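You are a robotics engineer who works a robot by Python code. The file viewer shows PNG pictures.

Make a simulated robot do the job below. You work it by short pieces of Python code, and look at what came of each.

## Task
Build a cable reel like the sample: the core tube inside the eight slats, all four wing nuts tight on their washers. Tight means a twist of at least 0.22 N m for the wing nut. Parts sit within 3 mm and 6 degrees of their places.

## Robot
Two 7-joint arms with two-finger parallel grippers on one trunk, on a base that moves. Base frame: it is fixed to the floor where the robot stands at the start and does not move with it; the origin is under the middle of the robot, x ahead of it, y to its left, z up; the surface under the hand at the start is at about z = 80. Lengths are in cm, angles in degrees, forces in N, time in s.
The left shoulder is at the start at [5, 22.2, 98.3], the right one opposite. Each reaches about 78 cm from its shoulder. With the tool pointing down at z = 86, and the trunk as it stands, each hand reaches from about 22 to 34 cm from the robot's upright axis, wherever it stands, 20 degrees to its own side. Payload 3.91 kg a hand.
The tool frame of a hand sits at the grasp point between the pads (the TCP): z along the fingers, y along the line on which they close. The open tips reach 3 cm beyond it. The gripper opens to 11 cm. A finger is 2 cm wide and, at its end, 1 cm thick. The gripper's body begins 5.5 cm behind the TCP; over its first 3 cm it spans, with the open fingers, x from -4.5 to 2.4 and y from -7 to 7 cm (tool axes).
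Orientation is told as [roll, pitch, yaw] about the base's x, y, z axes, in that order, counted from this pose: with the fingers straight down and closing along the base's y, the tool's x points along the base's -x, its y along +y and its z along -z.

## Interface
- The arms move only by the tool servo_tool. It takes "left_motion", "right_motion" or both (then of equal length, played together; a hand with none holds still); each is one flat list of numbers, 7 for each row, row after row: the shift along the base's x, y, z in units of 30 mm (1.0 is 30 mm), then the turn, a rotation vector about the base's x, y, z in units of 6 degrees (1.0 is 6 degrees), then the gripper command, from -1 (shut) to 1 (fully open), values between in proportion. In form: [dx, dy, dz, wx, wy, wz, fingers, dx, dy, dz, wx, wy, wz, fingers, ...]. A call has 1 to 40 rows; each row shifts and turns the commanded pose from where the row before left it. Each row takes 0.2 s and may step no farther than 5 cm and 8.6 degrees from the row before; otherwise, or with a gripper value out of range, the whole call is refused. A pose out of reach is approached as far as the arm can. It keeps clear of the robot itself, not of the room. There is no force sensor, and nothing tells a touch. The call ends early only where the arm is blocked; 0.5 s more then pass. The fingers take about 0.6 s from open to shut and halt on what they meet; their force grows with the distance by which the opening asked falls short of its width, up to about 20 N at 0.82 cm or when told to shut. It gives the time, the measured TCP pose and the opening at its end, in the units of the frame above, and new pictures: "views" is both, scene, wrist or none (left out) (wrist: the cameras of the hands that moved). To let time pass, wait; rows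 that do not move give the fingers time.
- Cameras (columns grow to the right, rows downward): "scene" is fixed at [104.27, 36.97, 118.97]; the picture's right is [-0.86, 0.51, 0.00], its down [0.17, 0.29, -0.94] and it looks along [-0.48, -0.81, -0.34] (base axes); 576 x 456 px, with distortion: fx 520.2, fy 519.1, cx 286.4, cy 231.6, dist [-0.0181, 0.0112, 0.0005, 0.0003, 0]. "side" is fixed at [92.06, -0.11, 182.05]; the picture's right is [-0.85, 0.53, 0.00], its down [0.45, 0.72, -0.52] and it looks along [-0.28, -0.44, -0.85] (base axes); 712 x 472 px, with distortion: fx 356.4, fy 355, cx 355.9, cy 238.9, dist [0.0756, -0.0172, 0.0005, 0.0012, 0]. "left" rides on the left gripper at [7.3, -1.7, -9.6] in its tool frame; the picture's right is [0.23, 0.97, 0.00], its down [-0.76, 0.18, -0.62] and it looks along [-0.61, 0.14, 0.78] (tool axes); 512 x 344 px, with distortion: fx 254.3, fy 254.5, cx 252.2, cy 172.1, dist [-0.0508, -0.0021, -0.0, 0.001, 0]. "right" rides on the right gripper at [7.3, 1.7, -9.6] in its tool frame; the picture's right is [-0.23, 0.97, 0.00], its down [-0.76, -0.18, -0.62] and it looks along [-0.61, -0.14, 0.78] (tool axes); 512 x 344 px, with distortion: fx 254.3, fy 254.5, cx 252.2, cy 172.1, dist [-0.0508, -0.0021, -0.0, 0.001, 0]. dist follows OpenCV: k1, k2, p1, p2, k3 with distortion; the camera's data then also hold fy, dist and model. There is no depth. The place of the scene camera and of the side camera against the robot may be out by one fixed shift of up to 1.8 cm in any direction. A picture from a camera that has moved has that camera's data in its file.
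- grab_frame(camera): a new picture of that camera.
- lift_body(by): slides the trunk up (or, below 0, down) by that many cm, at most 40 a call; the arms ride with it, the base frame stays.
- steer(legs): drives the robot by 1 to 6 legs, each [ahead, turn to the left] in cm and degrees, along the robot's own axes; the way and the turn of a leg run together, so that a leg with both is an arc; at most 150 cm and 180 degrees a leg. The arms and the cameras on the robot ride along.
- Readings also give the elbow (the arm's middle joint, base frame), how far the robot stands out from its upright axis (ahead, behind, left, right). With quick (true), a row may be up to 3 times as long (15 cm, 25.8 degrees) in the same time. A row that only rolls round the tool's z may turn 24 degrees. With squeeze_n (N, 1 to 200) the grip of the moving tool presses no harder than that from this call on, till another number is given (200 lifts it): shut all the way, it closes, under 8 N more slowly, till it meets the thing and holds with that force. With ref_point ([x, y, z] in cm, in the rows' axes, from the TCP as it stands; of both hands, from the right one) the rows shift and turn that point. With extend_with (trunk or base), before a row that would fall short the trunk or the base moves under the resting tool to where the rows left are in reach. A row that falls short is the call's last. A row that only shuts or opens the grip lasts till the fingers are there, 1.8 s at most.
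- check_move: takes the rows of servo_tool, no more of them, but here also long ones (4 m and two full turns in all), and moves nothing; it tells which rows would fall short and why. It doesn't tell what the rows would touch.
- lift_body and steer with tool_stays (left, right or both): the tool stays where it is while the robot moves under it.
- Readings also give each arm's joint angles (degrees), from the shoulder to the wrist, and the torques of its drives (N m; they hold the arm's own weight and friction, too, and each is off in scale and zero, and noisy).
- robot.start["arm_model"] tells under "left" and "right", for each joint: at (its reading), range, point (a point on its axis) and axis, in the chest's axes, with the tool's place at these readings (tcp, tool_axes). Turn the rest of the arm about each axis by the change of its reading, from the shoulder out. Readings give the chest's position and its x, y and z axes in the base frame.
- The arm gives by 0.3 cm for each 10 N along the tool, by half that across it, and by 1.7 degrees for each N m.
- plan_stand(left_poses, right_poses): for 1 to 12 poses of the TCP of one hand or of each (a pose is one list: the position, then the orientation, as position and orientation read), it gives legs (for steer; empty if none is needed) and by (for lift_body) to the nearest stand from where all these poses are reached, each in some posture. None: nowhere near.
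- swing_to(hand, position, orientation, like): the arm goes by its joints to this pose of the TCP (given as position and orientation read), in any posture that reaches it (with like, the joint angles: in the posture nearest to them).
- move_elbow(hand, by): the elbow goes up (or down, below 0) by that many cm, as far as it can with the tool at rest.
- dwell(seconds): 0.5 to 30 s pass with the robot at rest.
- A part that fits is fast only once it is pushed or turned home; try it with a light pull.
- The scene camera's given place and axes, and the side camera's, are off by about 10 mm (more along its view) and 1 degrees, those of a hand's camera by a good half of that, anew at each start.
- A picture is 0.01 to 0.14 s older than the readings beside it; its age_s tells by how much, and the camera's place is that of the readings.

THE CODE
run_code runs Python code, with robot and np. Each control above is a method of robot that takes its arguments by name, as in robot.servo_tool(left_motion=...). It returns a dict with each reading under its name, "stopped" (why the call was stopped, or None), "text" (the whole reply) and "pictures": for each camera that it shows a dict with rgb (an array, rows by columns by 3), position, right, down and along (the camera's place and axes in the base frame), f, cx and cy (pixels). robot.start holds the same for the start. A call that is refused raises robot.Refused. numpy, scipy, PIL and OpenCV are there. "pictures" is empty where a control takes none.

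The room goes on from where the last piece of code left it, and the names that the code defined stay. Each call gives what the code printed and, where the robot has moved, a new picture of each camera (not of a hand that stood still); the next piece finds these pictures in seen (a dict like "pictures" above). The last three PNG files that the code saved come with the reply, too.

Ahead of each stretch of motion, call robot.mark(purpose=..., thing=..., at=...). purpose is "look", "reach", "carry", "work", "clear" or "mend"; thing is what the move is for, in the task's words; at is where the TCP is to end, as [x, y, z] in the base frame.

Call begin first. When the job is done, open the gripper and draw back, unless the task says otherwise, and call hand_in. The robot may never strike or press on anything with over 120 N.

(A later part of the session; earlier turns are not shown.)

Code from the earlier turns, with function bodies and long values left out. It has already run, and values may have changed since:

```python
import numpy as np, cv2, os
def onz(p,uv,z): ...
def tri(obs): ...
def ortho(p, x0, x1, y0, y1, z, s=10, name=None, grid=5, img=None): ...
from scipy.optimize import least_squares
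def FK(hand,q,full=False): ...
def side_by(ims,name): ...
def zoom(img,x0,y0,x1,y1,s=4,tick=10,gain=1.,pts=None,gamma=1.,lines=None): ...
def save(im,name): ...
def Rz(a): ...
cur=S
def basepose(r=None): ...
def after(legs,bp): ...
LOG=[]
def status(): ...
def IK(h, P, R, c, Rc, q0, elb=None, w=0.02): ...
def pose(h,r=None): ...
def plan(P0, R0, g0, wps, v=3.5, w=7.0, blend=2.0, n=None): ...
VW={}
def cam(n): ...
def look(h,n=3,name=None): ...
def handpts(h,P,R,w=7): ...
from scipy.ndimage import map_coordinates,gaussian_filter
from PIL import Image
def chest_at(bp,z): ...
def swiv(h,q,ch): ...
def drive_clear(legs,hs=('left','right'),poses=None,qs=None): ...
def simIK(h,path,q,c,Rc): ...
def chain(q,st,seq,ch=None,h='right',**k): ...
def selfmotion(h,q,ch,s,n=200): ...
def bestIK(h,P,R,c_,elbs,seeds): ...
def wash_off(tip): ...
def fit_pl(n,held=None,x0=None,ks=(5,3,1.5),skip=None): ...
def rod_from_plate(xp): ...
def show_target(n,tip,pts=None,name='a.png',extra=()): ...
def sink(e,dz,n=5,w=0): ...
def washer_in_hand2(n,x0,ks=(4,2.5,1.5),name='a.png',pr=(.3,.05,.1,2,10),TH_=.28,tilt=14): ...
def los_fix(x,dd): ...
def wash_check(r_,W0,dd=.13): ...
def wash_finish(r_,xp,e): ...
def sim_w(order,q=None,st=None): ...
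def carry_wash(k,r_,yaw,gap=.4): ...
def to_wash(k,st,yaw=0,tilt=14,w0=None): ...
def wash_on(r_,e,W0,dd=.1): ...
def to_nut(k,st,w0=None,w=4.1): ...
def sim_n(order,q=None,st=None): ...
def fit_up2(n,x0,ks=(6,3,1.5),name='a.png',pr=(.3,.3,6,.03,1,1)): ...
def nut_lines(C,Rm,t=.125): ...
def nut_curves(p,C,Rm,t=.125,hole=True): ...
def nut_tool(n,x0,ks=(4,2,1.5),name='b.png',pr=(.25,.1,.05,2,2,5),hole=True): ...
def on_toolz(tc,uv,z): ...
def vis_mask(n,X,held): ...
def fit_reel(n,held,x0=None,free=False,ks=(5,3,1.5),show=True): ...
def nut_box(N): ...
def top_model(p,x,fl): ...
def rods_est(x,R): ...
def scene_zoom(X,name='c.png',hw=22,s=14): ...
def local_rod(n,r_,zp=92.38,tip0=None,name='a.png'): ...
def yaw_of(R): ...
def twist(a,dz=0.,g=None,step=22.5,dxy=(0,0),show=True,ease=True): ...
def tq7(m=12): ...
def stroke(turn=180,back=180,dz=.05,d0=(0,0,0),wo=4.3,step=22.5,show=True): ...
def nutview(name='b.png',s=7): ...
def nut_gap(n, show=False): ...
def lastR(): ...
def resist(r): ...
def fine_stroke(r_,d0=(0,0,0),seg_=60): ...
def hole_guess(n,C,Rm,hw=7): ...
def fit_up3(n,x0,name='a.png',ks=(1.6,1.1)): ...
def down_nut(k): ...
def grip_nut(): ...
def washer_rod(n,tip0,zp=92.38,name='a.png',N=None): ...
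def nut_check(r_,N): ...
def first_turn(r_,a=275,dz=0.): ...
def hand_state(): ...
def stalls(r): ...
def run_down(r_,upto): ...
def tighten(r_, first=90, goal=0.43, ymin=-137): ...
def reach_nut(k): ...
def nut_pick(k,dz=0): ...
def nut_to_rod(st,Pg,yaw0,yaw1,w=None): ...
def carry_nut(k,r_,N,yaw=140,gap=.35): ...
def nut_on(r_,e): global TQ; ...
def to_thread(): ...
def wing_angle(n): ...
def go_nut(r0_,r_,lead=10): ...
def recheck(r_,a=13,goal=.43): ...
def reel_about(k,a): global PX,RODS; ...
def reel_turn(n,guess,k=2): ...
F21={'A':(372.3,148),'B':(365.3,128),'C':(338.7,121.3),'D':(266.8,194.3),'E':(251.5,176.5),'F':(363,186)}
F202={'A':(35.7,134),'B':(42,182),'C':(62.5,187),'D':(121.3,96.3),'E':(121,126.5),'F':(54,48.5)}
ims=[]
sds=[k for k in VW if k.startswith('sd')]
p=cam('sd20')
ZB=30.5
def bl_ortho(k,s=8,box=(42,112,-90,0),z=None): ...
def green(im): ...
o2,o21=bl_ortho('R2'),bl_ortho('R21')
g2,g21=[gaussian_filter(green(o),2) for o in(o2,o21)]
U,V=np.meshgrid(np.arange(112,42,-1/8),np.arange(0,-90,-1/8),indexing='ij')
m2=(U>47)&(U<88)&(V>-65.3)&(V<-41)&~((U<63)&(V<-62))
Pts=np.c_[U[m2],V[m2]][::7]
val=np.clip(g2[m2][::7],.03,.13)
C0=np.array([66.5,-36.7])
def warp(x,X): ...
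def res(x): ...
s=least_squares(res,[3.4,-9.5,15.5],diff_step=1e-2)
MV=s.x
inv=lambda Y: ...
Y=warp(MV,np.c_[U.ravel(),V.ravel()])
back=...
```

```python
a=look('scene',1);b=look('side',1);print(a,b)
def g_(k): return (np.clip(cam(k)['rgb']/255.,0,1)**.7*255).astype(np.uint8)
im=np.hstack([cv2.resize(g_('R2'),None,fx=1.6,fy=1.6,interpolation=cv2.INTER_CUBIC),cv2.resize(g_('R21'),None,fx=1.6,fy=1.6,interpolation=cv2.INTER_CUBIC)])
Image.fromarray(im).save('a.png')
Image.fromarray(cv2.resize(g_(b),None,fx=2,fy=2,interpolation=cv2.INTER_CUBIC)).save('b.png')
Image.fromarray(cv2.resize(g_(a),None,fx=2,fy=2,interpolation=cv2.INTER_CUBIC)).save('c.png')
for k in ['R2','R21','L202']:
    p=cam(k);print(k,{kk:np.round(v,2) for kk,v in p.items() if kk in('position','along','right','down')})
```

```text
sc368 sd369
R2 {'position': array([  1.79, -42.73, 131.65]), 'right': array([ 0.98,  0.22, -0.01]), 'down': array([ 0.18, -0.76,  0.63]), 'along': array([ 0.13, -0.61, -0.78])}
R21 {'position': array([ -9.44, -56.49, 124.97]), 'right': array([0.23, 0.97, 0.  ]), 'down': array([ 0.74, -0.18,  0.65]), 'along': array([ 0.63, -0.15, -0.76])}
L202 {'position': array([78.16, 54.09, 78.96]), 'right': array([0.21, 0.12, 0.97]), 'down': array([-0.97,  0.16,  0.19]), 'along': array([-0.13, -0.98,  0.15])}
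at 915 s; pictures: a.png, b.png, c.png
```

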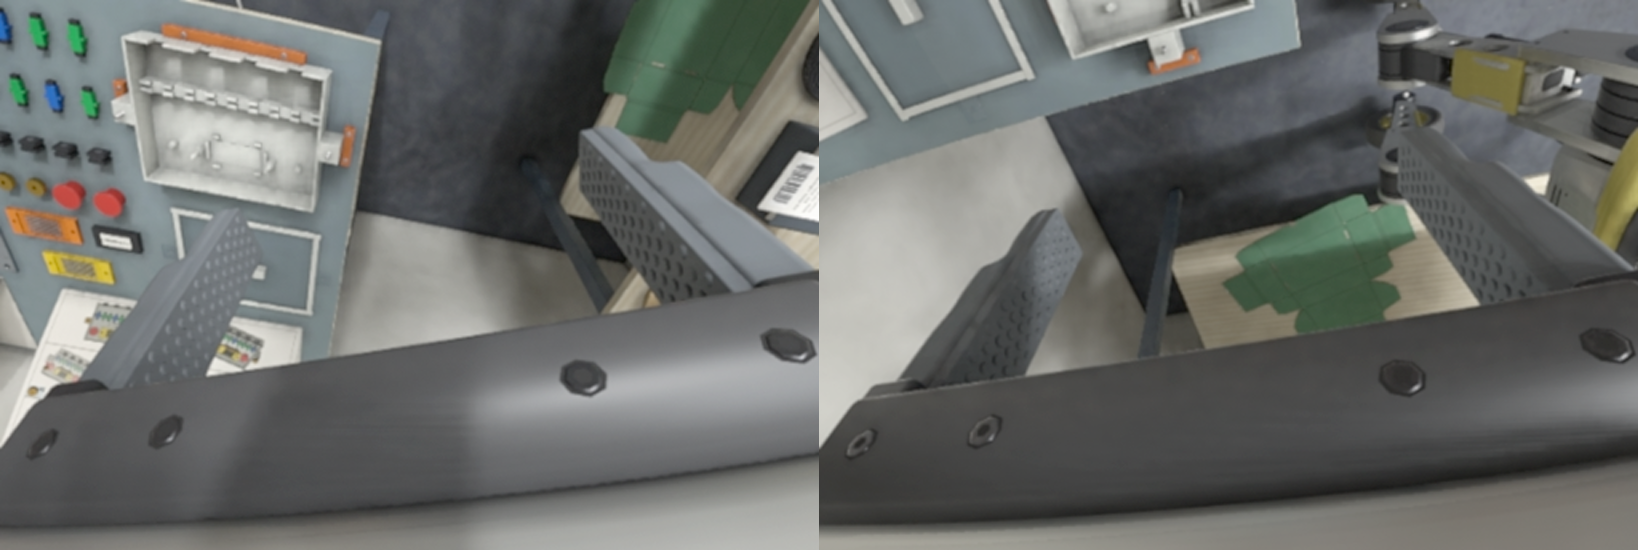

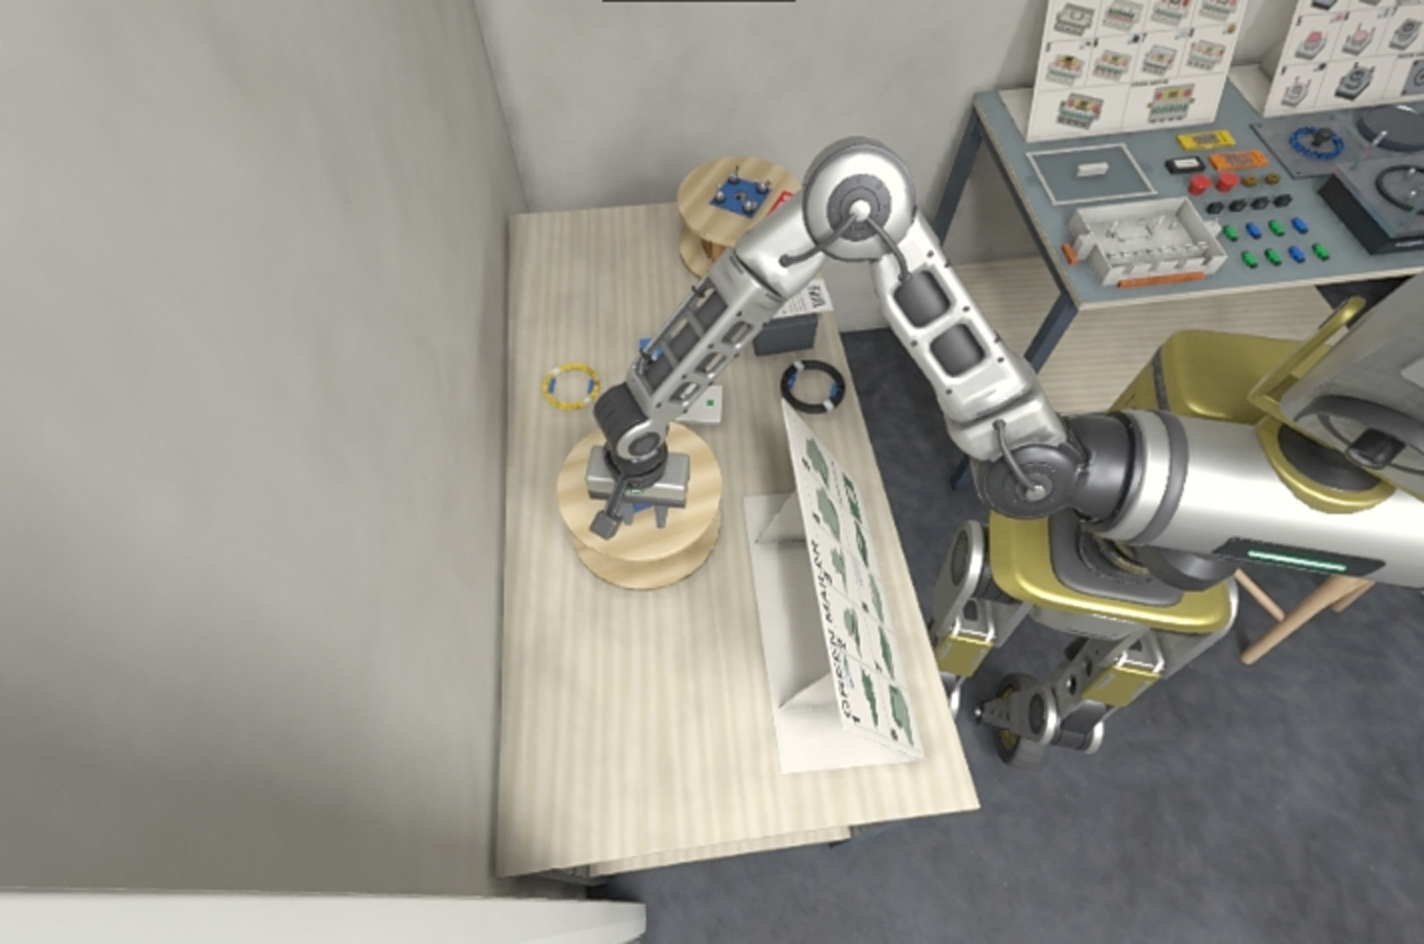

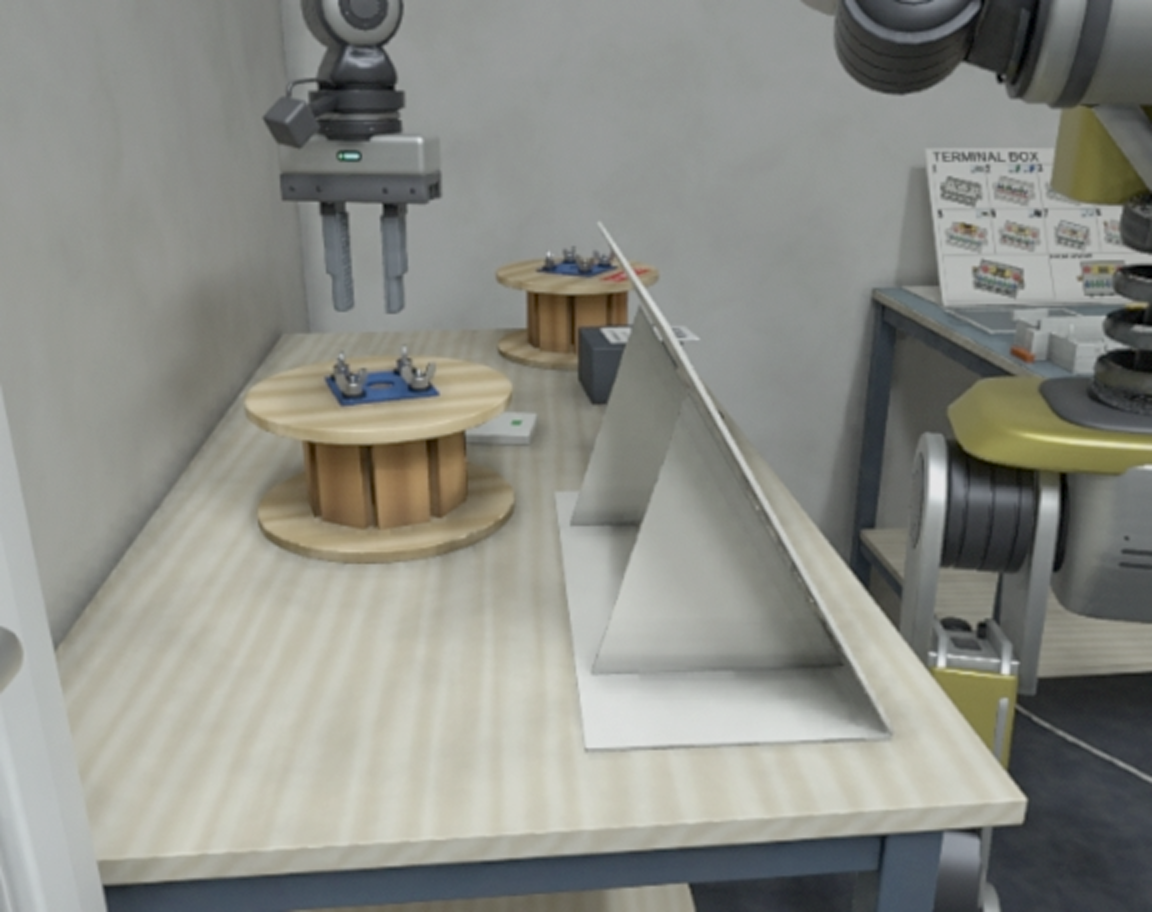

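```python
def og(k,box=(36,112,-95,5),z=30.5,s=8):
    p=cam(k);img=(np.clip(p['rgb']/255.,0,1)**.6*255).astype(np.uint8);return ortho(p,*box,z,s=s,img=img,grid=10)
Image.fromarray(np.hstack([og('R2'),og('R21')])).save('a.png')
Image.fromarray(np.hstack([og('L202'),cv2.resize(g_('L202'),(905,608))])).save('b.png')
```

```text
at 915 s; pictures: a.png, b.png
```

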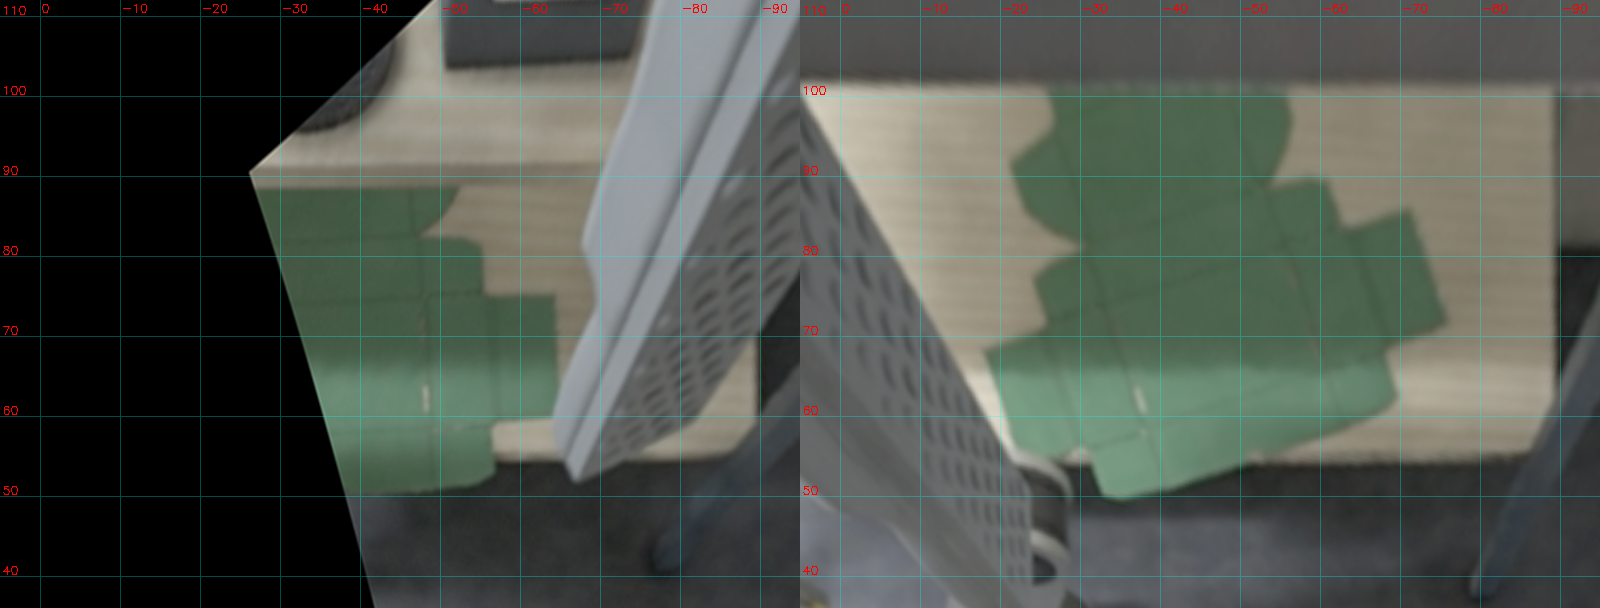

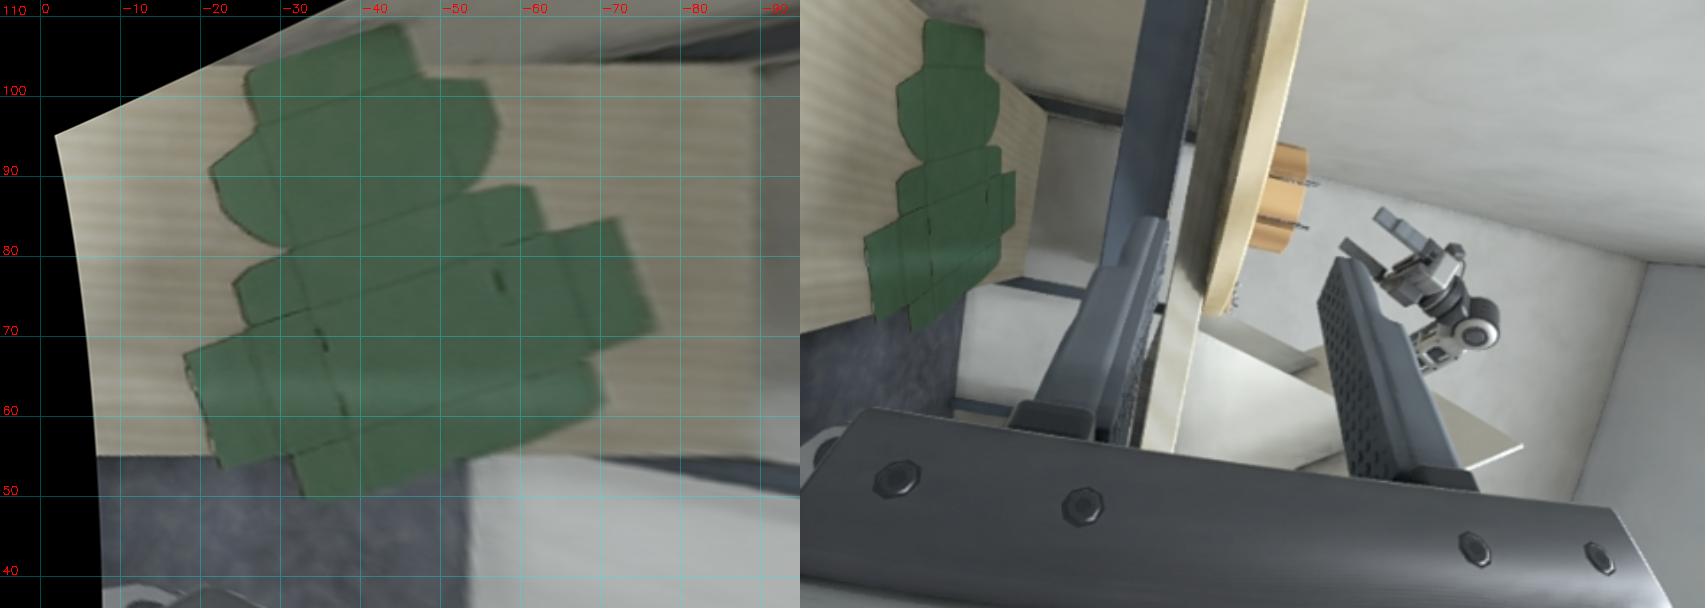

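```python
def RH(yaw,pitch=0):  # fingers toward yaw, pitched down by pitch; camera on the right side
    z=np.array([np.cos(np.radians(yaw))*np.cos(np.radians(pitch)),np.sin(np.radians(yaw))*np.cos(np.radians(pitch)),-np.sin(np.radians(pitch))])
    x=np.array([np.sin(np.radians(yaw)),-np.cos(np.radians(yaw)),0.]);return np.c_[x,np.cross(z,x),z]
b0=basepose()
P1=np.array([51,-36,30.4]);print(inv(P1[None,:2]))
P2=np.r_[np.ravel(inv(P1[None,:2]))[:2],30.4]
for legs in ([[-5,-48],[-29,26]],[[-4,-50],[-30,22]],[[-4,-45],[-30,10]]):
    b=after(legs,b0);print(legs,b.round(1),'bench',np.hypot(b[0]-1.1,b[1]+50.6).round(1))
    for zc in (76.5,80,83.3):
      ch=chest_at(b,zc)
      for elb in ([-1,0,0],[-1,-.6,0],[-.3,-1,0]):
        o=[]
        for P,R in((P1,RH(14)),(P2,RH(0))):
            bb=bestIK('right',P,R,ch,[elb],[[0,30,0,60,0,40,0],[0,30,0,60,90,40,90],[0,30,0,60,-90,-40,-90],[0,30,0,60,0,-40,90]])
            o.append((bb[1].round().astype(int).tolist(),round(bb[2],2),bb[5][3].round().tolist()))
        print('  ',zc,elb,o)
```

```text
[[ 49.81792764 -21.52350544]]
[[-5, -48], [-29, 26]] [ -0.4 -13.5  50.4] bench 37.2
   76.5 [-1, 0, 0] [([-27, -3, 53, 68, -18, 47, -57], np.float64(0.0), [12.0, -34.0, 49.0]), ([-22, -13, 32, 80, -153, -39, 70], np.float64(0.01), [9.0, -27.0, 49.0])]
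   76.5 [-1, -0.6, 0] [([-38, 9, 30, 68, 21, 48, -79], np.float64(0.0), [14.0, -40.0, 52.0]), ([-29, 7, 5, 80, -114, -54, 49], np.float64(0.01), [15.0, -36.0, 50.0])]
   76.5 [-0.3, -1, 0] [([-43, 30, -2, 68, 65, 63, -99], np.float64(0.0), [21.0, -46.0, 56.0]), ([-28, 19, -11, 80, 84, 67, -135], np.float64(0.01), [20.0, -39.0, 51.0])]
   80 [-1, 0, 0] [([-23, 1, 53, 55, -16, 54, -61], np.float64(0.0), [15.0, -33.0, 52.0]), ([-12, -18, 48, 68, 0, 43, -93], np.float64(0.0), [11.0, -22.0, 52.0])]
   80 [-1, -0.6, 0] [([-31, 11, 28, 55, 19, 55, -78], np.float64(0.0), [16.0, -38.0, 54.0]), ([-24, 5, 7, 68, -121, -56, 58], np.float64(0.01), [16.0, -33.0, 52.0])]
   80 [-0.3, -1, 0] [([-35, 29, -7, 55, 62, 67, -93], np.float64(0.0), [22.0, -43.0, 57.0]), ([-24, 13, -6, 68, 74, 64, -126], np.float64(0.0), [19.0, -36.0, 53.0])]
   83.3 [-1, 0, 0] [([-17, 7, 52, 36, -15, 64, -65], np.float64(0.0), [19.0, -33.0, 55.0]), ([-8, -13, 49, 54, 0, 51, -92], np.float64(0.0), [14.0, -23.0, 54.0])]
   83.3 [-1, -0.6, 0] [([-22, 14, 25, 36, 18, 64, -75], np.float64(0.0), [20.0, -36.0, 56.0]), ([-16, -1, 20, 54, 38, 56, -109], np.float64(0.0), [16.0, -29.0, 54.0])]
   83.3 [-0.3, -1, 0] [([-24, 26, -12, 36, 60, 72, -86], np.float64(0.0), [24.0, -39.0, 58.0]), ([-17, 13, -10, 54, 72, 68, -119], np.float64(0.01), [21.0, -33.0, 55.0])]
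[[-4, -50], [-30, 22]] [ -1.8 -11.6  44.4] bench 39.1
   76.5 [-1, 0, 0] [([-25, 3, 48, 66, -19, 46, -56], np.float64(0.0), [12.0, -34.0, 49.0]), ([-14, -17, 42, 78, 0, 34, -93], np.float64(0.0), [8.0, -22.0, 48.0])]
   76.5 [-1, -0.6, 0] [([-34, 15, 24, 66, 22, 46, -79], np.float64(0.0), [13.0, -40.0, 52.0]), ([-23, 0, 15, 78, 49, 43, -123], np.float64(0.0), [11.0, -31.0, 48.0])]
   76.5 [-0.3, -1, 0] [([-37, 36, -7, 66, 66, 61, -98], np.float64(0.0), [20.0, -45.0, 56.0]), ([-23, 25, -18, 78, 88, 67, -135], np.float64(0.0), [20.0, -39.0, 51.0])]
   80 [-1, 0, 0] [([-19, 7, 47, 51, -17, 53, -61], np.float64(0.0), [15.0, -33.0, 52.0]), ([-17, -4, 23, 65, -150, -45, 70], np.float64(0.0), [12.0, -28.0, 51.0])]
   80 [-1, -0.6, 0] [([-27, 17, 22, 51, 19, 54, -77], np.float64(0.0), [16.0, -38.0, 54.0]), ([-18, 1, 15, 65, 44, 48, -116], np.float64(0.0), [13.0, -30.0, 51.0])]
   80 [-0.3, -1, 0] [([-28, 33, -13, 51, 62, 65, -92], np.float64(0.0), [21.0, -42.0, 57.0]), ([-19, 13, -4, 65, 67, 58, -124], np.float64(0.02), [16.0, -34.0, 52.0])]
   83.3 [-1, 0, 0] [([-12, 13, 46, 31, -15, 64, -65], np.float64(0.0), [19.0, -33.0, 55.0]), ([-6, -9, 44, 51, 0, 50, -93], np.float64(0.0), [14.0, -23.0, 54.0])]
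   83.3 [-1, -0.6, 0] [([-16, 19, 18, 31, 17, 64, -74], np.float64(0.0), [20.0, -36.0, 56.0]), ([-12, 2, 14, 51, 39, 55, -109], np.float64(0.0), [15.0, -28.0, 54.0])]
   83.3 [-0.3, -1, 0] [([-16, 29, -20, 31, 59, 71, -83], np.float64(0.0), [23.0, -38.0, 58.0]), ([-10, 20, -25, 51, 82, 70, -119], np.float64(0.0), [21.0, -33.0, 55.0])]
[[-4, -45], [-30, 10]] [ -2.1 -11.4  37.4] bench 39.3
   76.5 [-1, 0, 0] [([-21, 6, 40, 66, -20, 43, -57], np.float64(0.0), [11.0, -35.0, 48.0]), ([-19, 5, 4, 75, -125, -44, 52], np.float64(0.01), [11.0, -33.0, 48.0])]
   76.5 [-1, -0.6, 0] [([-29, 20, 17, 66, 23, 43, -81], np.float64(0.0), [12.0, -41.0, 51.0]), ([-19, 3, 8, 75, 50, 42, -126], np.float64(0.0), [10.0, -32.0, 48.0])]
   76.5 [-0.3, -1, 0] [([-29, 40, -16, 66, 67, 58, -100], np.float64(0.0), [19.0, -47.0, 55.0]), ([-14, 28, -28, 75, 91, 67, -136], np.float64(0.0), [19.0, -39.0, 50.0])]
   80 [-1, 0, 0] [([-16, 9, 40, 51, -17, 51, -62], np.float64(0.0), [14.0, -34.0, 51.0]), ([-8, -12, 36, 62, 0, 41, -95], np.float64(0.0), [10.0, -23.0, 51.0])]
   80 [-1, -0.6, 0] [([-21, 20, 14, 51, 20, 51, -79], np.float64(0.0), [15.0, -39.0, 53.0]), ([-14, 3, 7, 62, 44, 47, -118], np.float64(0.0), [12.0, -31.0, 51.0])]
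   80 [-0.3, -1, 0] [([-20, 36, -22, 51, 63, 62, -94], np.float64(0.0), [20.0, -44.0, 56.0]), ([-10, 24, -30, 62, 86, 67, -129], np.float64(0.0), [20.0, -37.0, 52.0])]
   83.3 [-1, 0, 0] [([-8, 14, 38, 31, -15, 62, -67], np.float64(0.0), [19.0, -34.0, 55.0]), ([-3, -8, 37, 47, 0, 50, -95], np.float64(0.0), [14.0, -23.0, 54.0])]
   83.3 [-1, -0.6, 0] [([-11, 21, 10, 31, 18, 62, -76], np.float64(0.0), [19.0, -37.0, 56.0]), ([-7, 4, 7, 47, 39, 54, -110], np.float64(0.0), [15.0, -29.0, 54.0])]
   83.3 [-0.3, -1, 0] [([-9, 31, -29, 31, 60, 68, -85], np.float64(0.0), [22.0, -39.0, 57.0]), ([-3, 20, -33, 47, 83, 69, -120], np.float64(0.0), [21.0, -33.0, 55.0])]
at 915 s; pictures: none, as the robot has not moved
```

```python
def RL(yaw,pitch=0): return RH(yaw,pitch)@Rz(180)
legs=[[-4.5,-48],[-29.5,22]];b=after(legs,b0);print(b)
Pn,Rn=pose('right');q0=np.array(cur['right_joint angles'])
Pu=Pn+[-2,-3,10]
qa,sta=chain(q0,(Pn,Rn),[('up',[(Pn+[0,0,5],Rn,3),(Pu,Rn,3)])])
drive_clear(legs,poses={'right':(Pu,Rn)},qs={'right':qa})
Rd=Rz(b[2]-b0[2]);Pd=np.r_[b[:2],0]+Rd@(Pu-np.r_[b0[:2],0]);Rdd=Rd@Rn;print(Pd,yaw_of(Rdd))
ch=chest_at(b,123.3)
for nm,RR in(('RL',RL),('RH',RH)):
  for mid in ([33,-52,103],[28,-58,105],[36,-42,103]):
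    wps=[(np.array(mid,float),RR(14,65),5),(np.array([37,-40,84.]),RR(14,15),5)]
    path=plan(Pd,Rdd,3.,wps);o=simIK('right',path,qa,*ch)
    print(nm,mid,len(path),'err',round(max(a[1] for a in o),2),[o[i][0].round().astype(int).tolist() for i in np.linspace(0,len(o)-1,5).astype(int)],o[-1][2][3].round())
print([k for k in VW if k.startswith('L')][:60])
```

```text
[ -1.12894943 -12.62340228  46.45      ]
up 6 arm-sign 17.1 err 0.01 {'sign': 13.1, 'wall': 17.0} reel 8.64 zmin 102.3 q [70, 147, -72, 106, 108, -91, 137] sw 10 maxstep 21.0
left {'sign': 36.9, 'dbox': 99, 'sample': 99, 'wall': 65.4, 'arm': 42.7, 'reel': 75.4}
right {'sign': 11.3, 'dbox': 24.0, 'sample': 23.8, 'wall': 19.7, 'arm': 19.4, 'reel': 16.0}
axis u max 25.58 end [ -1.13 -12.62  46.45]
[ 45.07895129 -50.93510848 114.5390751 ] -129.33439531746757
RL [33, -52, 103] 18 err 19.06 [[74, 147, -72, 106, 105, -93, 136], [121, 147, -75, 115, 75, -115, 110], [129, 147, -75, 105, 72, -115, 75], [160, 147, -56, 62, 50, -115, 11], [170, 109, 75, 102, -61, -113, -104]] [ 37. -45. 112.]
RL [28, -58, 105] 19 err 17.85 [[76, 147, -72, 106, 103, -95, 136], [117, 147, -71, 108, 76, -115, 104], [120, 147, -69, 69, 77, -115, 39], [163, 147, -33, 56, 37, -115, -9], [170, 109, 75, 102, -60, -113, -104]] [ 37. -45. 112.]
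RL [36, -42, 103] 18 err 10.85 [[73, 147, -72, 107, 105, -92, 137], [123, 147, -78, 125, 77, -115, 121], [135, 147, -85, 133, 76, -115, 104], [31, 120, -140, 135, 107, 66, 72], [-3, 70, -113, 102, 122, 115, 77]] [ 37. -44. 111.]
RH [33, -52, 103] 28 err 18.93 [[71, 147, -72, 105, 107, -92, 139], [115, 147, -73, 106, 86, -115, 170], [120, 147, -75, 77, 84, -115, 170], [163, 147, -42, 75, 31, -115, 170], [170, 109, 76, 102, -61, -113, 76]] [ 37. -45. 112.]
RH [28, -58, 105] 29 err 18.71 [[71, 147, -72, 105, 107, -92, 139], [111, 147, -71, 100, 88, -115, 172], [110, 147, -72, 63, 88, -115, 172], [154, 147, -36, 62, 38, -115, 172], [170, 109, 75, 102, -60, -113, 76]] [ 37. -45. 112.]
code165:13: RuntimeWarning: divide by zero encountered in scalar divide
  dq=np.degrees(dq);dq*=min(1,5/np.abs(dq).max());q=np.clip(q+dq,rg[:,0],rg[:,1])
RH [36, -42, 103] 28 err 25.71 [[70, 147, -73, 105, 108, -91, 139], [113, 147, -75, 109, 89, -115, 168], [128, 147, -79, 87, 83, -115, 168], [164, 147, -55, 66, 42, -115, 168], [170, 109, 75, 102, -61, -113, 76]] [ 37. -45. 112.]
['L2', 'L3', 'L4', 'L0', 'L11', 'L12', 'L15', 'L16', 'L17', 'L29', 'L42', 'L44', 'L51', 'L58', 'L65', 'L72', 'L75', 'L81', 'L89', 'L97', 'L201', 'L202', 'L205', 'L207', 'L210', 'L213', 'L220', 'L223', 'L225', 'L227', 'L230', 'L233', 'L235']
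at 915 s; pictures: none, as the robot has not moved
```

```python
def swingsim(q0,q1,ch,h='right',n=30):
    Ps=[];m={'table':99,'bench':99};zm=999
    for f in np.linspace(0,1,n):
        p,r,pts,_=FK(h,q0+(q1-q0)*f,True);P=ch[0]+ch[1]@p;R=ch[1]@r;A=pts@ch[1].T+ch[0];Ps.append(P)
        X=handpts(h,P,R,4.)
        arm=np.vstack([np.linspace(A[1],A[3],8),np.linspace(A[3],A[5],8)])
        for Y,rad in((X,0),(arm,6.5)):
            m['table']=min(m['table'],np.hypot(np.maximum(47.4-Y[:,0],0),np.maximum(Y[:,2]-np.where(Y[:,1]<-44,99,np.where(Y[:,1]>-19,107,84)),0)).min()-rad)
            m['bench']=min(m['bench'],np.sqrt(np.maximum(Y[:,0]-1.1,0)**2+np.maximum(Y[:,1]+50.6,0)**2+np.maximum(Y[:,2]-85,0)**2).min()-rad)
    Ps=np.array(Ps);d=Ps[-1]-Ps[0];t=np.clip((Ps-Ps[0])@d/(d@d),0,1);dev=np.linalg.norm(Ps-Ps[0]-t[:,None]*d,axis=1).max()
    return dict(dev=round(dev,1),sink=round(min(Ps[0,2],Ps[-1,2])-Ps[:,2].min(),1),L=round(np.linalg.norm(np.diff(Ps,axis=0),axis=1).sum()),**{k:round(v,1) for k,v in m.items()})
print(Pu,qa.round())
res=[]
for Pt,pit,yw in [([37,-40,84],15,14),([34,-44,84],45,14),([30,-48,80],70,14),([38,-48,95],30,0),([36,-55,100],45,-20),([40,-60,110],20,-30)]:
  for nm,RR in(('RL',RL),('RH',RH)):
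    for elb in([0,-1,0],[-.5,-1,0]):
      for seed in([-30,40,-10,80,70,70,90],[-30,40,-10,80,70,70,-90],[-30,40,-10,80,-110,-70,-90],[-30,40,-10,80,-110,-70,90]):
        q,e,pt=IK('right',np.array(Pt,float),RR(yw,pit),*ch,np.array(seed,float),elb=elb)
        if e<.1 and not any(np.abs(q-r_[1]).max()<3 for r_ in res):
            s=swingsim(qa,q,ch);res.append((s['dev'],q,Pt,pit,yw,nm,s,pt[3].round()))
res.sort(key=lambda r:r[0])
for r_ in res[:14]: print(r_[1].round().astype(int).tolist(),*r_[2:])
```

```text
[ 83.97938515  -6.52659145 114.5390751 ] [ 70. 147. -72. 106. 108. -91. 137.]
[30, 142, -136, 130, 118, 46, -85] [36, -55, 100] 45 -20 RH {'dev': np.float64(10.9), 'sink': np.float64(3.1), 'L': 31, 'table': np.float64(0.0), 'bench': np.float64(28.5)} [ 24. -47. 142.]
[24, 137, -136, 130, 118, 52, -81] [36, -55, 100] 45 -20 RH {'dev': np.float64(11.8), 'sink': np.float64(3.7), 'L': 33, 'table': np.float64(0.0), 'bench': np.float64(28.3)} [ 27. -46. 142.]
[30, 109, -147, 125, -64, -90, -94] [38, -48, 95] 30 0 RL {'dev': np.float64(14.4), 'sink': np.float64(0.0), 'L': 41, 'table': np.float64(0.0), 'bench': np.float64(21.9)} [ 35. -48. 130.]
[29, 109, -147, 125, -64, -90, 86] [38, -48, 95] 30 0 RH {'dev': np.float64(14.4), 'sink': np.float64(0.0), 'L': 41, 'table': np.float64(0.0), 'bench': np.float64(21.9)} [ 35. -48. 130.]
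[33, 144, -137, 130, -62, -43, 93] [36, -55, 100] 45 -20 RH {'dev': np.float64(14.9), 'sink': np.float64(0.0), 'L': 37, 'table': np.float64(2.6), 'bench': np.float64(29.1)} [ 22. -47. 142.]
[36, 147, -136, 130, -61, -39, -90] [36, -55, 100] 45 -20 RL {'dev': np.float64(15.0), 'sink': np.float64(0.0), 'L': 37, 'table': np.float64(2.8), 'bench': np.float64(29.1)} [ 20. -47. 142.]
[36, 147, -136, 130, -61, -40, 90] [36, -55, 100] 45 -20 RH {'dev': np.float64(15.0), 'sink': np.float64(0.0), 'L': 37, 'table': np.float64(2.8), 'bench': np.float64(29.1)} [ 21. -47. 142.]
[30, 109, -147, 125, 116, 90, 86] [38, -48, 95] 30 0 RL {'dev': np.float64(15.2), 'sink': np.float64(4.5), 'L': 43, 'table': np.float64(0.0), 'bench': np.float64(21.9)} [ 35. -48. 130.]
[30, 109, -147, 125, 116, 90, -94] [38, -48, 95] 30 0 RH {'dev': np.float64(15.2), 'sink': np.float64(4.5), 'L': 43, 'table': np.float64(0.0), 'bench': np.float64(21.9)} [ 35. -48. 130.]
[27, 91, -147, 112, 120, 56, 86] [30, -48, 80] 70 14 RL {'dev': np.float64(16.0), 'sink': np.float64(0.8), 'L': 54, 'table': np.float64(0.0), 'bench': np.float64(19.5)} [ 39. -46. 122.]
[27, 91, -147, 112, 120, 56, -94] [30, -48, 80] 70 14 RH {'dev': np.float64(16.0), 'sink': np.float64(0.8), 'L': 54, 'table': np.float64(0.0), 'bench': np.float64(19.5)} [ 39. -46. 122.]
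[27, 91, -147, 112, -60, -56, -94] [30, -48, 80] 70 14 RL {'dev': np.float64(16.9), 'sink': np.float64(0.0), 'L': 56, 'table': np.float64(0.0), 'bench': np.float64(19.5)} [ 39. -46. 122.]
[27, 91, -147, 112, -60, -56, 86] [30, -48, 80] 70 14 RH {'dev': np.float64(16.9), 'sink': np.float64(0.0), 'L': 56, 'table': np.float64(0.0), 'bench': np.float64(19.5)} [ 39. -46. 122.]
[-66, 86, -52, 115, -62, -82, -101] [34, -44, 84] 45 14 RL {'dev': np.float64(20.2), 'sink': np.float64(0.0), 'L': 66, 'table': np.float64(0.0), 'bench': np.float64(17.2)} [ 38. -47. 121.]
at 915 s; pictures: none, as the robot has not moved
```

```python
for r_ in res[14:]: print(r_[1].round().astype(int).tolist(),*r_[2:6],{k:float(v) for k,v in r_[6].items()},r_[7])
print([l for l in LOG if 'swing' in str(l)[:200]][:3], type(LOG), len(LOG))
```

```text
[-66, 86, -52, 115, -62, -82, 79] [34, -44, 84] 45 14 RH {'dev': 20.2, 'sink': 0.0, 'L': 66.0, 'table': 0.0, 'bench': 17.2} [ 38. -47. 121.]
[-66, 61, -33, 102, -81, -90, -112] [37, -40, 84] 15 14 RL {'dev': 24.3, 'sink': 0.3, 'L': 72.0, 'table': 0.0, 'bench': 13.0} [ 28. -52. 116.]
[-66, 61, -33, 102, -81, -90, 68] [37, -40, 84] 15 14 RH {'dev': 24.3, 'sink': 0.3, 'L': 72.0, 'table': 0.0, 'bench': 13.0} [ 28. -52. 116.]
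[-66, 86, -52, 115, 118, 82, 79] [34, -44, 84] 45 14 RL {'dev': 24.6, 'sink': 2.7, 'L': 70.0, 'table': 0.0, 'bench': 17.2} [ 38. -47. 121.]
[-66, 86, -52, 115, 118, 82, -101] [34, -44, 84] 45 14 RH {'dev': 24.6, 'sink': 2.7, 'L': 70.0, 'table': 0.0, 'bench': 17.2} [ 38. -47. 121.]
[-66, 61, -33, 102, 99, 90, 68] [37, -40, 84] 15 14 RL {'dev': 29.8, 'sink': 3.3, 'L': 84.0, 'table': 0.0, 'bench': 13.0} [ 28. -52. 116.]
[-66, 61, -33, 102, 99, 90, -112] [37, -40, 84] 15 14 RH {'dev': 29.8, 'sink': 3.3, 'L': 84.0, 'table': 0.0, 'bench': 13.0} [ 28. -52. 116.]
[-66, -5, 33, 102, 9, 31, 112] [37, -40, 84] 15 14 RL {'dev': 43.4, 'sink': 1.7, 'L': 111.0, 'table': -6.5, 'bench': 10.7} [ -1. -43. 110.]
[-66, -7, 54, 112, 62, -50, 57] [30, -48, 80] 70 14 RL {'dev': 44.0, 'sink': 1.7, 'L': 109.0, 'table': -6.5, 'bench': 14.6} [ -1. -42. 110.]
[-60, -13, 42, 102, 164, -32, 133] [37, -40, 84] 15 14 RH {'dev': 44.5, 'sink': 0.0, 'L': 107.0, 'table': -6.5, 'bench': 10.5} [ -2. -39. 107.]
[-66, -14, 52, 115, 87, -31, 34] [34, -44, 84] 45 14 RL {'dev': 45.0, 'sink': 1.0, 'L': 109.0, 'table': -6.5, 'bench': 13.7} [ -4. -39. 110.]
[-66, -13, 84, 130, 62, -51, 94] [36, -55, 100] 45 -20 RL {'dev': 48.0, 'sink': 5.0, 'L': 112.0, 'table': 0.0, 'bench': 14.1} [ -4. -40. 111.]
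[-66, -13, 84, 130, 62, -51, -86] [36, -55, 100] 45 -20 RH {'dev': 48.0, 'sink': 5.0, 'L': 112.0, 'table': 0.0, 'bench': 14.1} [ -4. -40. 111.]
[-66, -9, 90, 130, 44, -35, 116] [40, -60, 110] 20 -30 RL {'dev': 48.5, 'sink': 8.5, 'L': 118.0, 'table': 0.0, 'bench': 14.7} [ -2. -42. 111.]
[-66, -9, 90, 130, 44, -35, -64] [40, -60, 110] 20 -30 RH {'dev': 48.5, 'sink': 8.5, 'L': 118.0, 'table': 0.0, 'bench': 14.7} [ -2. -42. 111.]
[-66, -18, 65, 125, 89, -26, 47] [38, -48, 95] 30 0 RL {'dev': 49.4, 'sink': 2.3, 'L': 113.0, 'table': -5.1, 'bench': 13.6} [ -5. -38. 111.]
[-66, -18, 65, 125, -91, 26, 47] [38, -48, 95] 30 0 RH {'dev': 52.5, 'sink': 0.0, 'L': 119.0, 'table': -5.1, 'bench': 13.6} [ -5. -38. 111.]
[] <class 'list'> 436
at 915 s; pictures: none, as the robot has not moved
```

```python
Pu=Pn+[0.5,-1,4]
qa,sta=chain(q0,(Pn,Rn),[('up',[(Pu,Rn,3)])])
drive_clear(legs,poses={'right':(Pu,Rn)},qs={'right':qa})
Pd=np.r_[b[:2],0]+Rd@(Pu-np.r_[b0[:2],0]);print(Pd)
def clr(path,o,h='right',dz=0):
    m={'table':99,'bench':99}
    for (P,R,g),a in zip(path,o):
        A=a[2];X=handpts(h,P,R,max(g,2.));arm=np.vstack([np.linspace(A[1],A[3],8),np.linspace(A[3],A[5],8)])
        for Y,rad in((X,0),(arm,6.5)):
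            top=np.where(Y[:,1]<-44,99,np.where(Y[:,1]>-19,107,84))
            m['table']=min(m['table'],np.hypot(np.maximum(47.4-Y[:,0],0),np.maximum(np.maximum(Y[:,2]-top,70-Y[:,2]),0)).min()-rad)
            m['bench']=min(m['bench'],np.sqrt(np.maximum(Y[:,0]-1.1,0)**2+np.maximum(Y[:,1]+50.6,0)**2+np.maximum(Y[:,2]-85,0)**2).min()-rad)
    return {k:round(float(v),1) for k,v in m.items()}
A_=lambda *a:np.array(a,float)
for nm,RR in(('RL',RL),('RH',RH)):
  for W in ([(A_(33,-58,101),90),(A_(27,-58,80),85),(A_(28,-50,62),70),(A_(37,-40,73),15)],
            [(A_(33,-60,101),90),(A_(30,-62,85),70),(A_(35,-52,76),35),(A_(38,-40,74),10)],
            [(A_(34,-66,104),80),(A_(34,-66,90),55),(A_(37,-55,79),30),(A_(38,-40,74),10)]):
    wps=[(P,RR(14,p),5) for P,p in W]
    path=plan(Pd,Rdd,3.,wps);o=simIK('right',path,qa,*ch)
    print(nm,len(path),'err',round(max(a[1] for a in o),2),[o[i][0].round().astype(int).tolist() for i in np.linspace(0,len(o)-1,6).astype(int)],o[-1][2][3].round(),clr(path,o))
```

```text
up 4 arm-sign 17.1 err 0.01 {'sign': 13.1, 'wall': 16.5} reel 8.4 zmin 102.0 q [27, 145, -83, 104, 139, -52, 121] sw 58 maxstep 3.0
left {'sign': 36.9, 'dbox': 99, 'sample': 99, 'wall': 65.4, 'arm': 42.7, 'reel': 75.4}
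right {'sign': 11.1, 'dbox': 18.0, 'sample': 18.1, 'wall': 17.1, 'arm': 15.8, 'reel': 10.0}
axis u max 25.58 end [ -1.13 -12.62  46.45]
[ 48.20267869 -50.23344825 108.5390751 ]
RL 30 err 13.58 [[29, 145, -84, 104, 138, -52, 118], [22, 147, -106, 110, 158, -34, 56], [47, 137, -136, 107, 152, -16, 27], [102, 147, -146, 83, 91, -42, 60], [154, 147, -147, 2, 139, -69, -29], [159, 147, -147, 2, 159, -90, -48]] [ 26. -41. 100.] {'table': 4.2, 'bench': 16.8}
RL 23 err 17.34 [[29, 145, -85, 104, 138, -52, 118], [24, 147, -103, 108, 153, -38, 69], [37, 147, -122, 105, 152, -32, 30], [76, 147, -147, 90, 164, -20, -3], [93, 147, -147, 89, 164, -19, -8], [103, 147, -147, 96, 164, -18, -20]] [ 15. -53. 116.] {'table': 4.2, 'bench': 18.4}
RL 23 err 18.08 [[29, 145, -85, 104, 138, -52, 118], [22, 147, -107, 102, 164, -38, 53], [44, 147, -124, 88, 164, -43, 15], [86, 147, -140, 73, 164, -38, -4], [107, 147, -147, 72, 164, -33, -14], [102, 147, -147, 97, 164, -18, -20]] [ 15. -53. 116.] {'table': 3.9, 'bench': 20.0}
RH 40 err 14.82 [[27, 145, -84, 103, 139, -52, 122], [18, 147, -97, 109, 156, -39, 147], [31, 147, -119, 110, 164, -32, 169], [66, 147, -147, 102, 164, -14, 169], [154, 147, -147, 3, 127, -60, 163], [158, 147, -147, 3, 161, -90, 132]] [ 26. -42. 100.] {'table': 4.8, 'bench': 16.7}
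RH 34 err 17.33 [[27, 145, -84, 103, 139, -52, 122], [23, 147, -95, 107, 149, -42, 146], [21, 145, -110, 107, 164, -34, 172], [47, 147, -131, 104, 164, -30, 172], [85, 147, -147, 90, 164, -19, 172], [103, 147, -147, 96, 164, -18, 160]] [ 15. -53. 116.] {'table': 4.8, 'bench': 18.4}
RH 34 err 18.24 [[28, 145, -84, 103, 139, -52, 121], [29, 147, -98, 101, 151, -47, 140], [33, 147, -114, 95, 164, -45, 165], [55, 147, -129, 77, 164, -52, 170], [97, 147, -145, 73, 164, -34, 171], [103, 147, -147, 96, 164, -18, 160]] [ 15. -53. 116.] {'table': 4.1, 'bench': 20.0}
at 915 s; pictures: none, as the robot has not moved
```

```python
sm=selfmotion('right',qa,ch,-1,300)
for q in sm[::8]: print(q.round().astype(int).tolist(),swiv('right',q,ch),(FK('right',q,True)[2][3]@ch[1].T+ch[0]).round())
def bysw(s): return min(sm,key=lambda q:abs(swiv('right',q,ch)-s))
for s in (25,10,-5):
 for nm,RR in(('RL',RL),('RH',RH)):
  for W in ([(A_(33,-55,101),90),(A_(30,-52,82),70),(A_(38,-40,74),10)],
            [(A_(36,-62,104),60),(A_(37,-58,88),35),(A_(38,-40,74),10)]):
    wps=[(P,RR(14,p),5) for P,p in W]
    path=plan(Pd,Rdd,3.,wps);o=simIK('right',path,bysw(s),*ch)
    print(s,nm,len(path),'err',round(max(a[1] for a in o),2),[o[i][0].round().astype(int).tolist() for i in np.linspace(0,len(o)-1,4).astype(int)[1:]],o[-1][2][3].round(),clr(path,o))
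```

```text
[29, 145, -83, 104, 137, -53, 121] 57 [ 25. -45. 144.]
[38, 144, -82, 104, 128, -58, 128] 47 [ 23. -48. 142.]
[48, 143, -81, 104, 119, -65, 133] 37 [ 21. -50. 139.]
[58, 141, -81, 104, 111, -73, 137] 26 [ 20. -52. 135.]
[70, 140, -81, 104, 104, -82, 140] 15 [ 20. -53. 131.]
[81, 139, -81, 104, 97, -91, 141] 4 [ 19. -54. 127.]
[92, 137, -82, 104, 90, -99, 142] -7 [ 20. -54. 123.]
[104, 136, -83, 104, 83, -108, 141] -18 [ 21. -54. 119.]
25 RL 24 err 17.97 [[119, 147, -87, 101, 70, -115, 77], [79, 147, -145, 109, 96, -9, 67], [100, 147, -145, 100, 164, -15, -14]] [ 15. -53. 117.] {'table': 4.2, 'bench': 18.2}
25 RL 22 err 8.3 [[134, 147, -67, 88, 61, -115, 58], [170, 147, -22, 59, 27, -115, -19], [170, 129, 79, 70, -54, -107, -95]] [ 32. -42. 104.] {'table': 5.4, 'bench': 12.5}
25 RH 35 err 17.33 [[15, 147, -102, 113, 164, -32, 164], [64, 147, -144, 115, 164, -6, 170], [103, 147, -147, 96, 164, -18, 160]] [ 15. -53. 116.] {'table': 4.8, 'bench': 18.2}
25 RH 32 err 10.39 [[125, 147, -74, 87, 76, -115, 170], [170, 147, -39, 87, 25, -115, 170], [170, 129, 79, 70, -54, -107, 85]] [ 32. -42. 104.] {'table': 5.0, 'bench': 12.5}
10 RL 24 err 17.97 [[118, 147, -88, 100, 70, -115, 77], [79, 147, -145, 109, 96, -9, 67], [100, 147, -145, 100, 164, -15, -14]] [ 15. -53. 117.] {'table': 4.2, 'bench': 18.2}
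10 RL 22 err 8.16 [[133, 147, -67, 88, 61, -115, 58], [170, 147, -21, 58, 27, -115, -20], [170, 129, 79, 70, -54, -107, -95]] [ 32. -42. 104.] {'table': 5.4, 'bench': 12.5}
10 RH 35 err 17.33 [[15, 147, -102, 113, 164, -32, 164], [64, 147, -144, 115, 164, -6, 170], [103, 147, -147, 96, 164, -18, 160]] [ 15. -53. 116.] {'table': 4.8, 'bench': 18.2}
10 RH 32 err 10.56 [[125, 147, -74, 87, 76, -115, 170], [170, 147, -39, 87, 25, -115, 170], [170, 129, 79, 70, -54, -107, 85]] [ 32. -42. 104.] {'table': 5.0, 'bench': 12.5}
-5 RL 24 err 17.95 [[21, 147, -113, 116, 164, -27, 33], [79, 147, -145, 109, 96, -9, 67], [100, 147, -145, 99, 164, -15, -14]] [ 15. -53. 117.] {'table': 4.2, 'bench': 18.2}
-5 RL 22 err 8.3 [[134, 147, -67, 88, 61, -115, 58], [170, 147, -22, 59, 27, -115, -19], [170, 129, 79, 70, -54, -107, -95]] [ 32. -42. 104.] {'table': 5.4, 'bench': 12.5}
-5 RH 35 err 17.33 [[15, 147, -102, 113, 164, -32, 164], [64, 147, -144, 115, 164, -6, 170], [103, 147, -147, 96, 164, -18, 160]] [ 15. -53. 116.] {'table': 4.8, 'bench': 18.2}
-5 RH 32 err 10.54 [[125, 147, -74, 87, 76, -115, 170], [170, 147, -39, 87, 25, -115, 170], [170, 129, 79, 70, -54, -107, 85]] [ 32. -42. 104.] {'table': 5.0, 'bench': 12.5}
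at 915 s; pictures: none, as the robot has not moved
```

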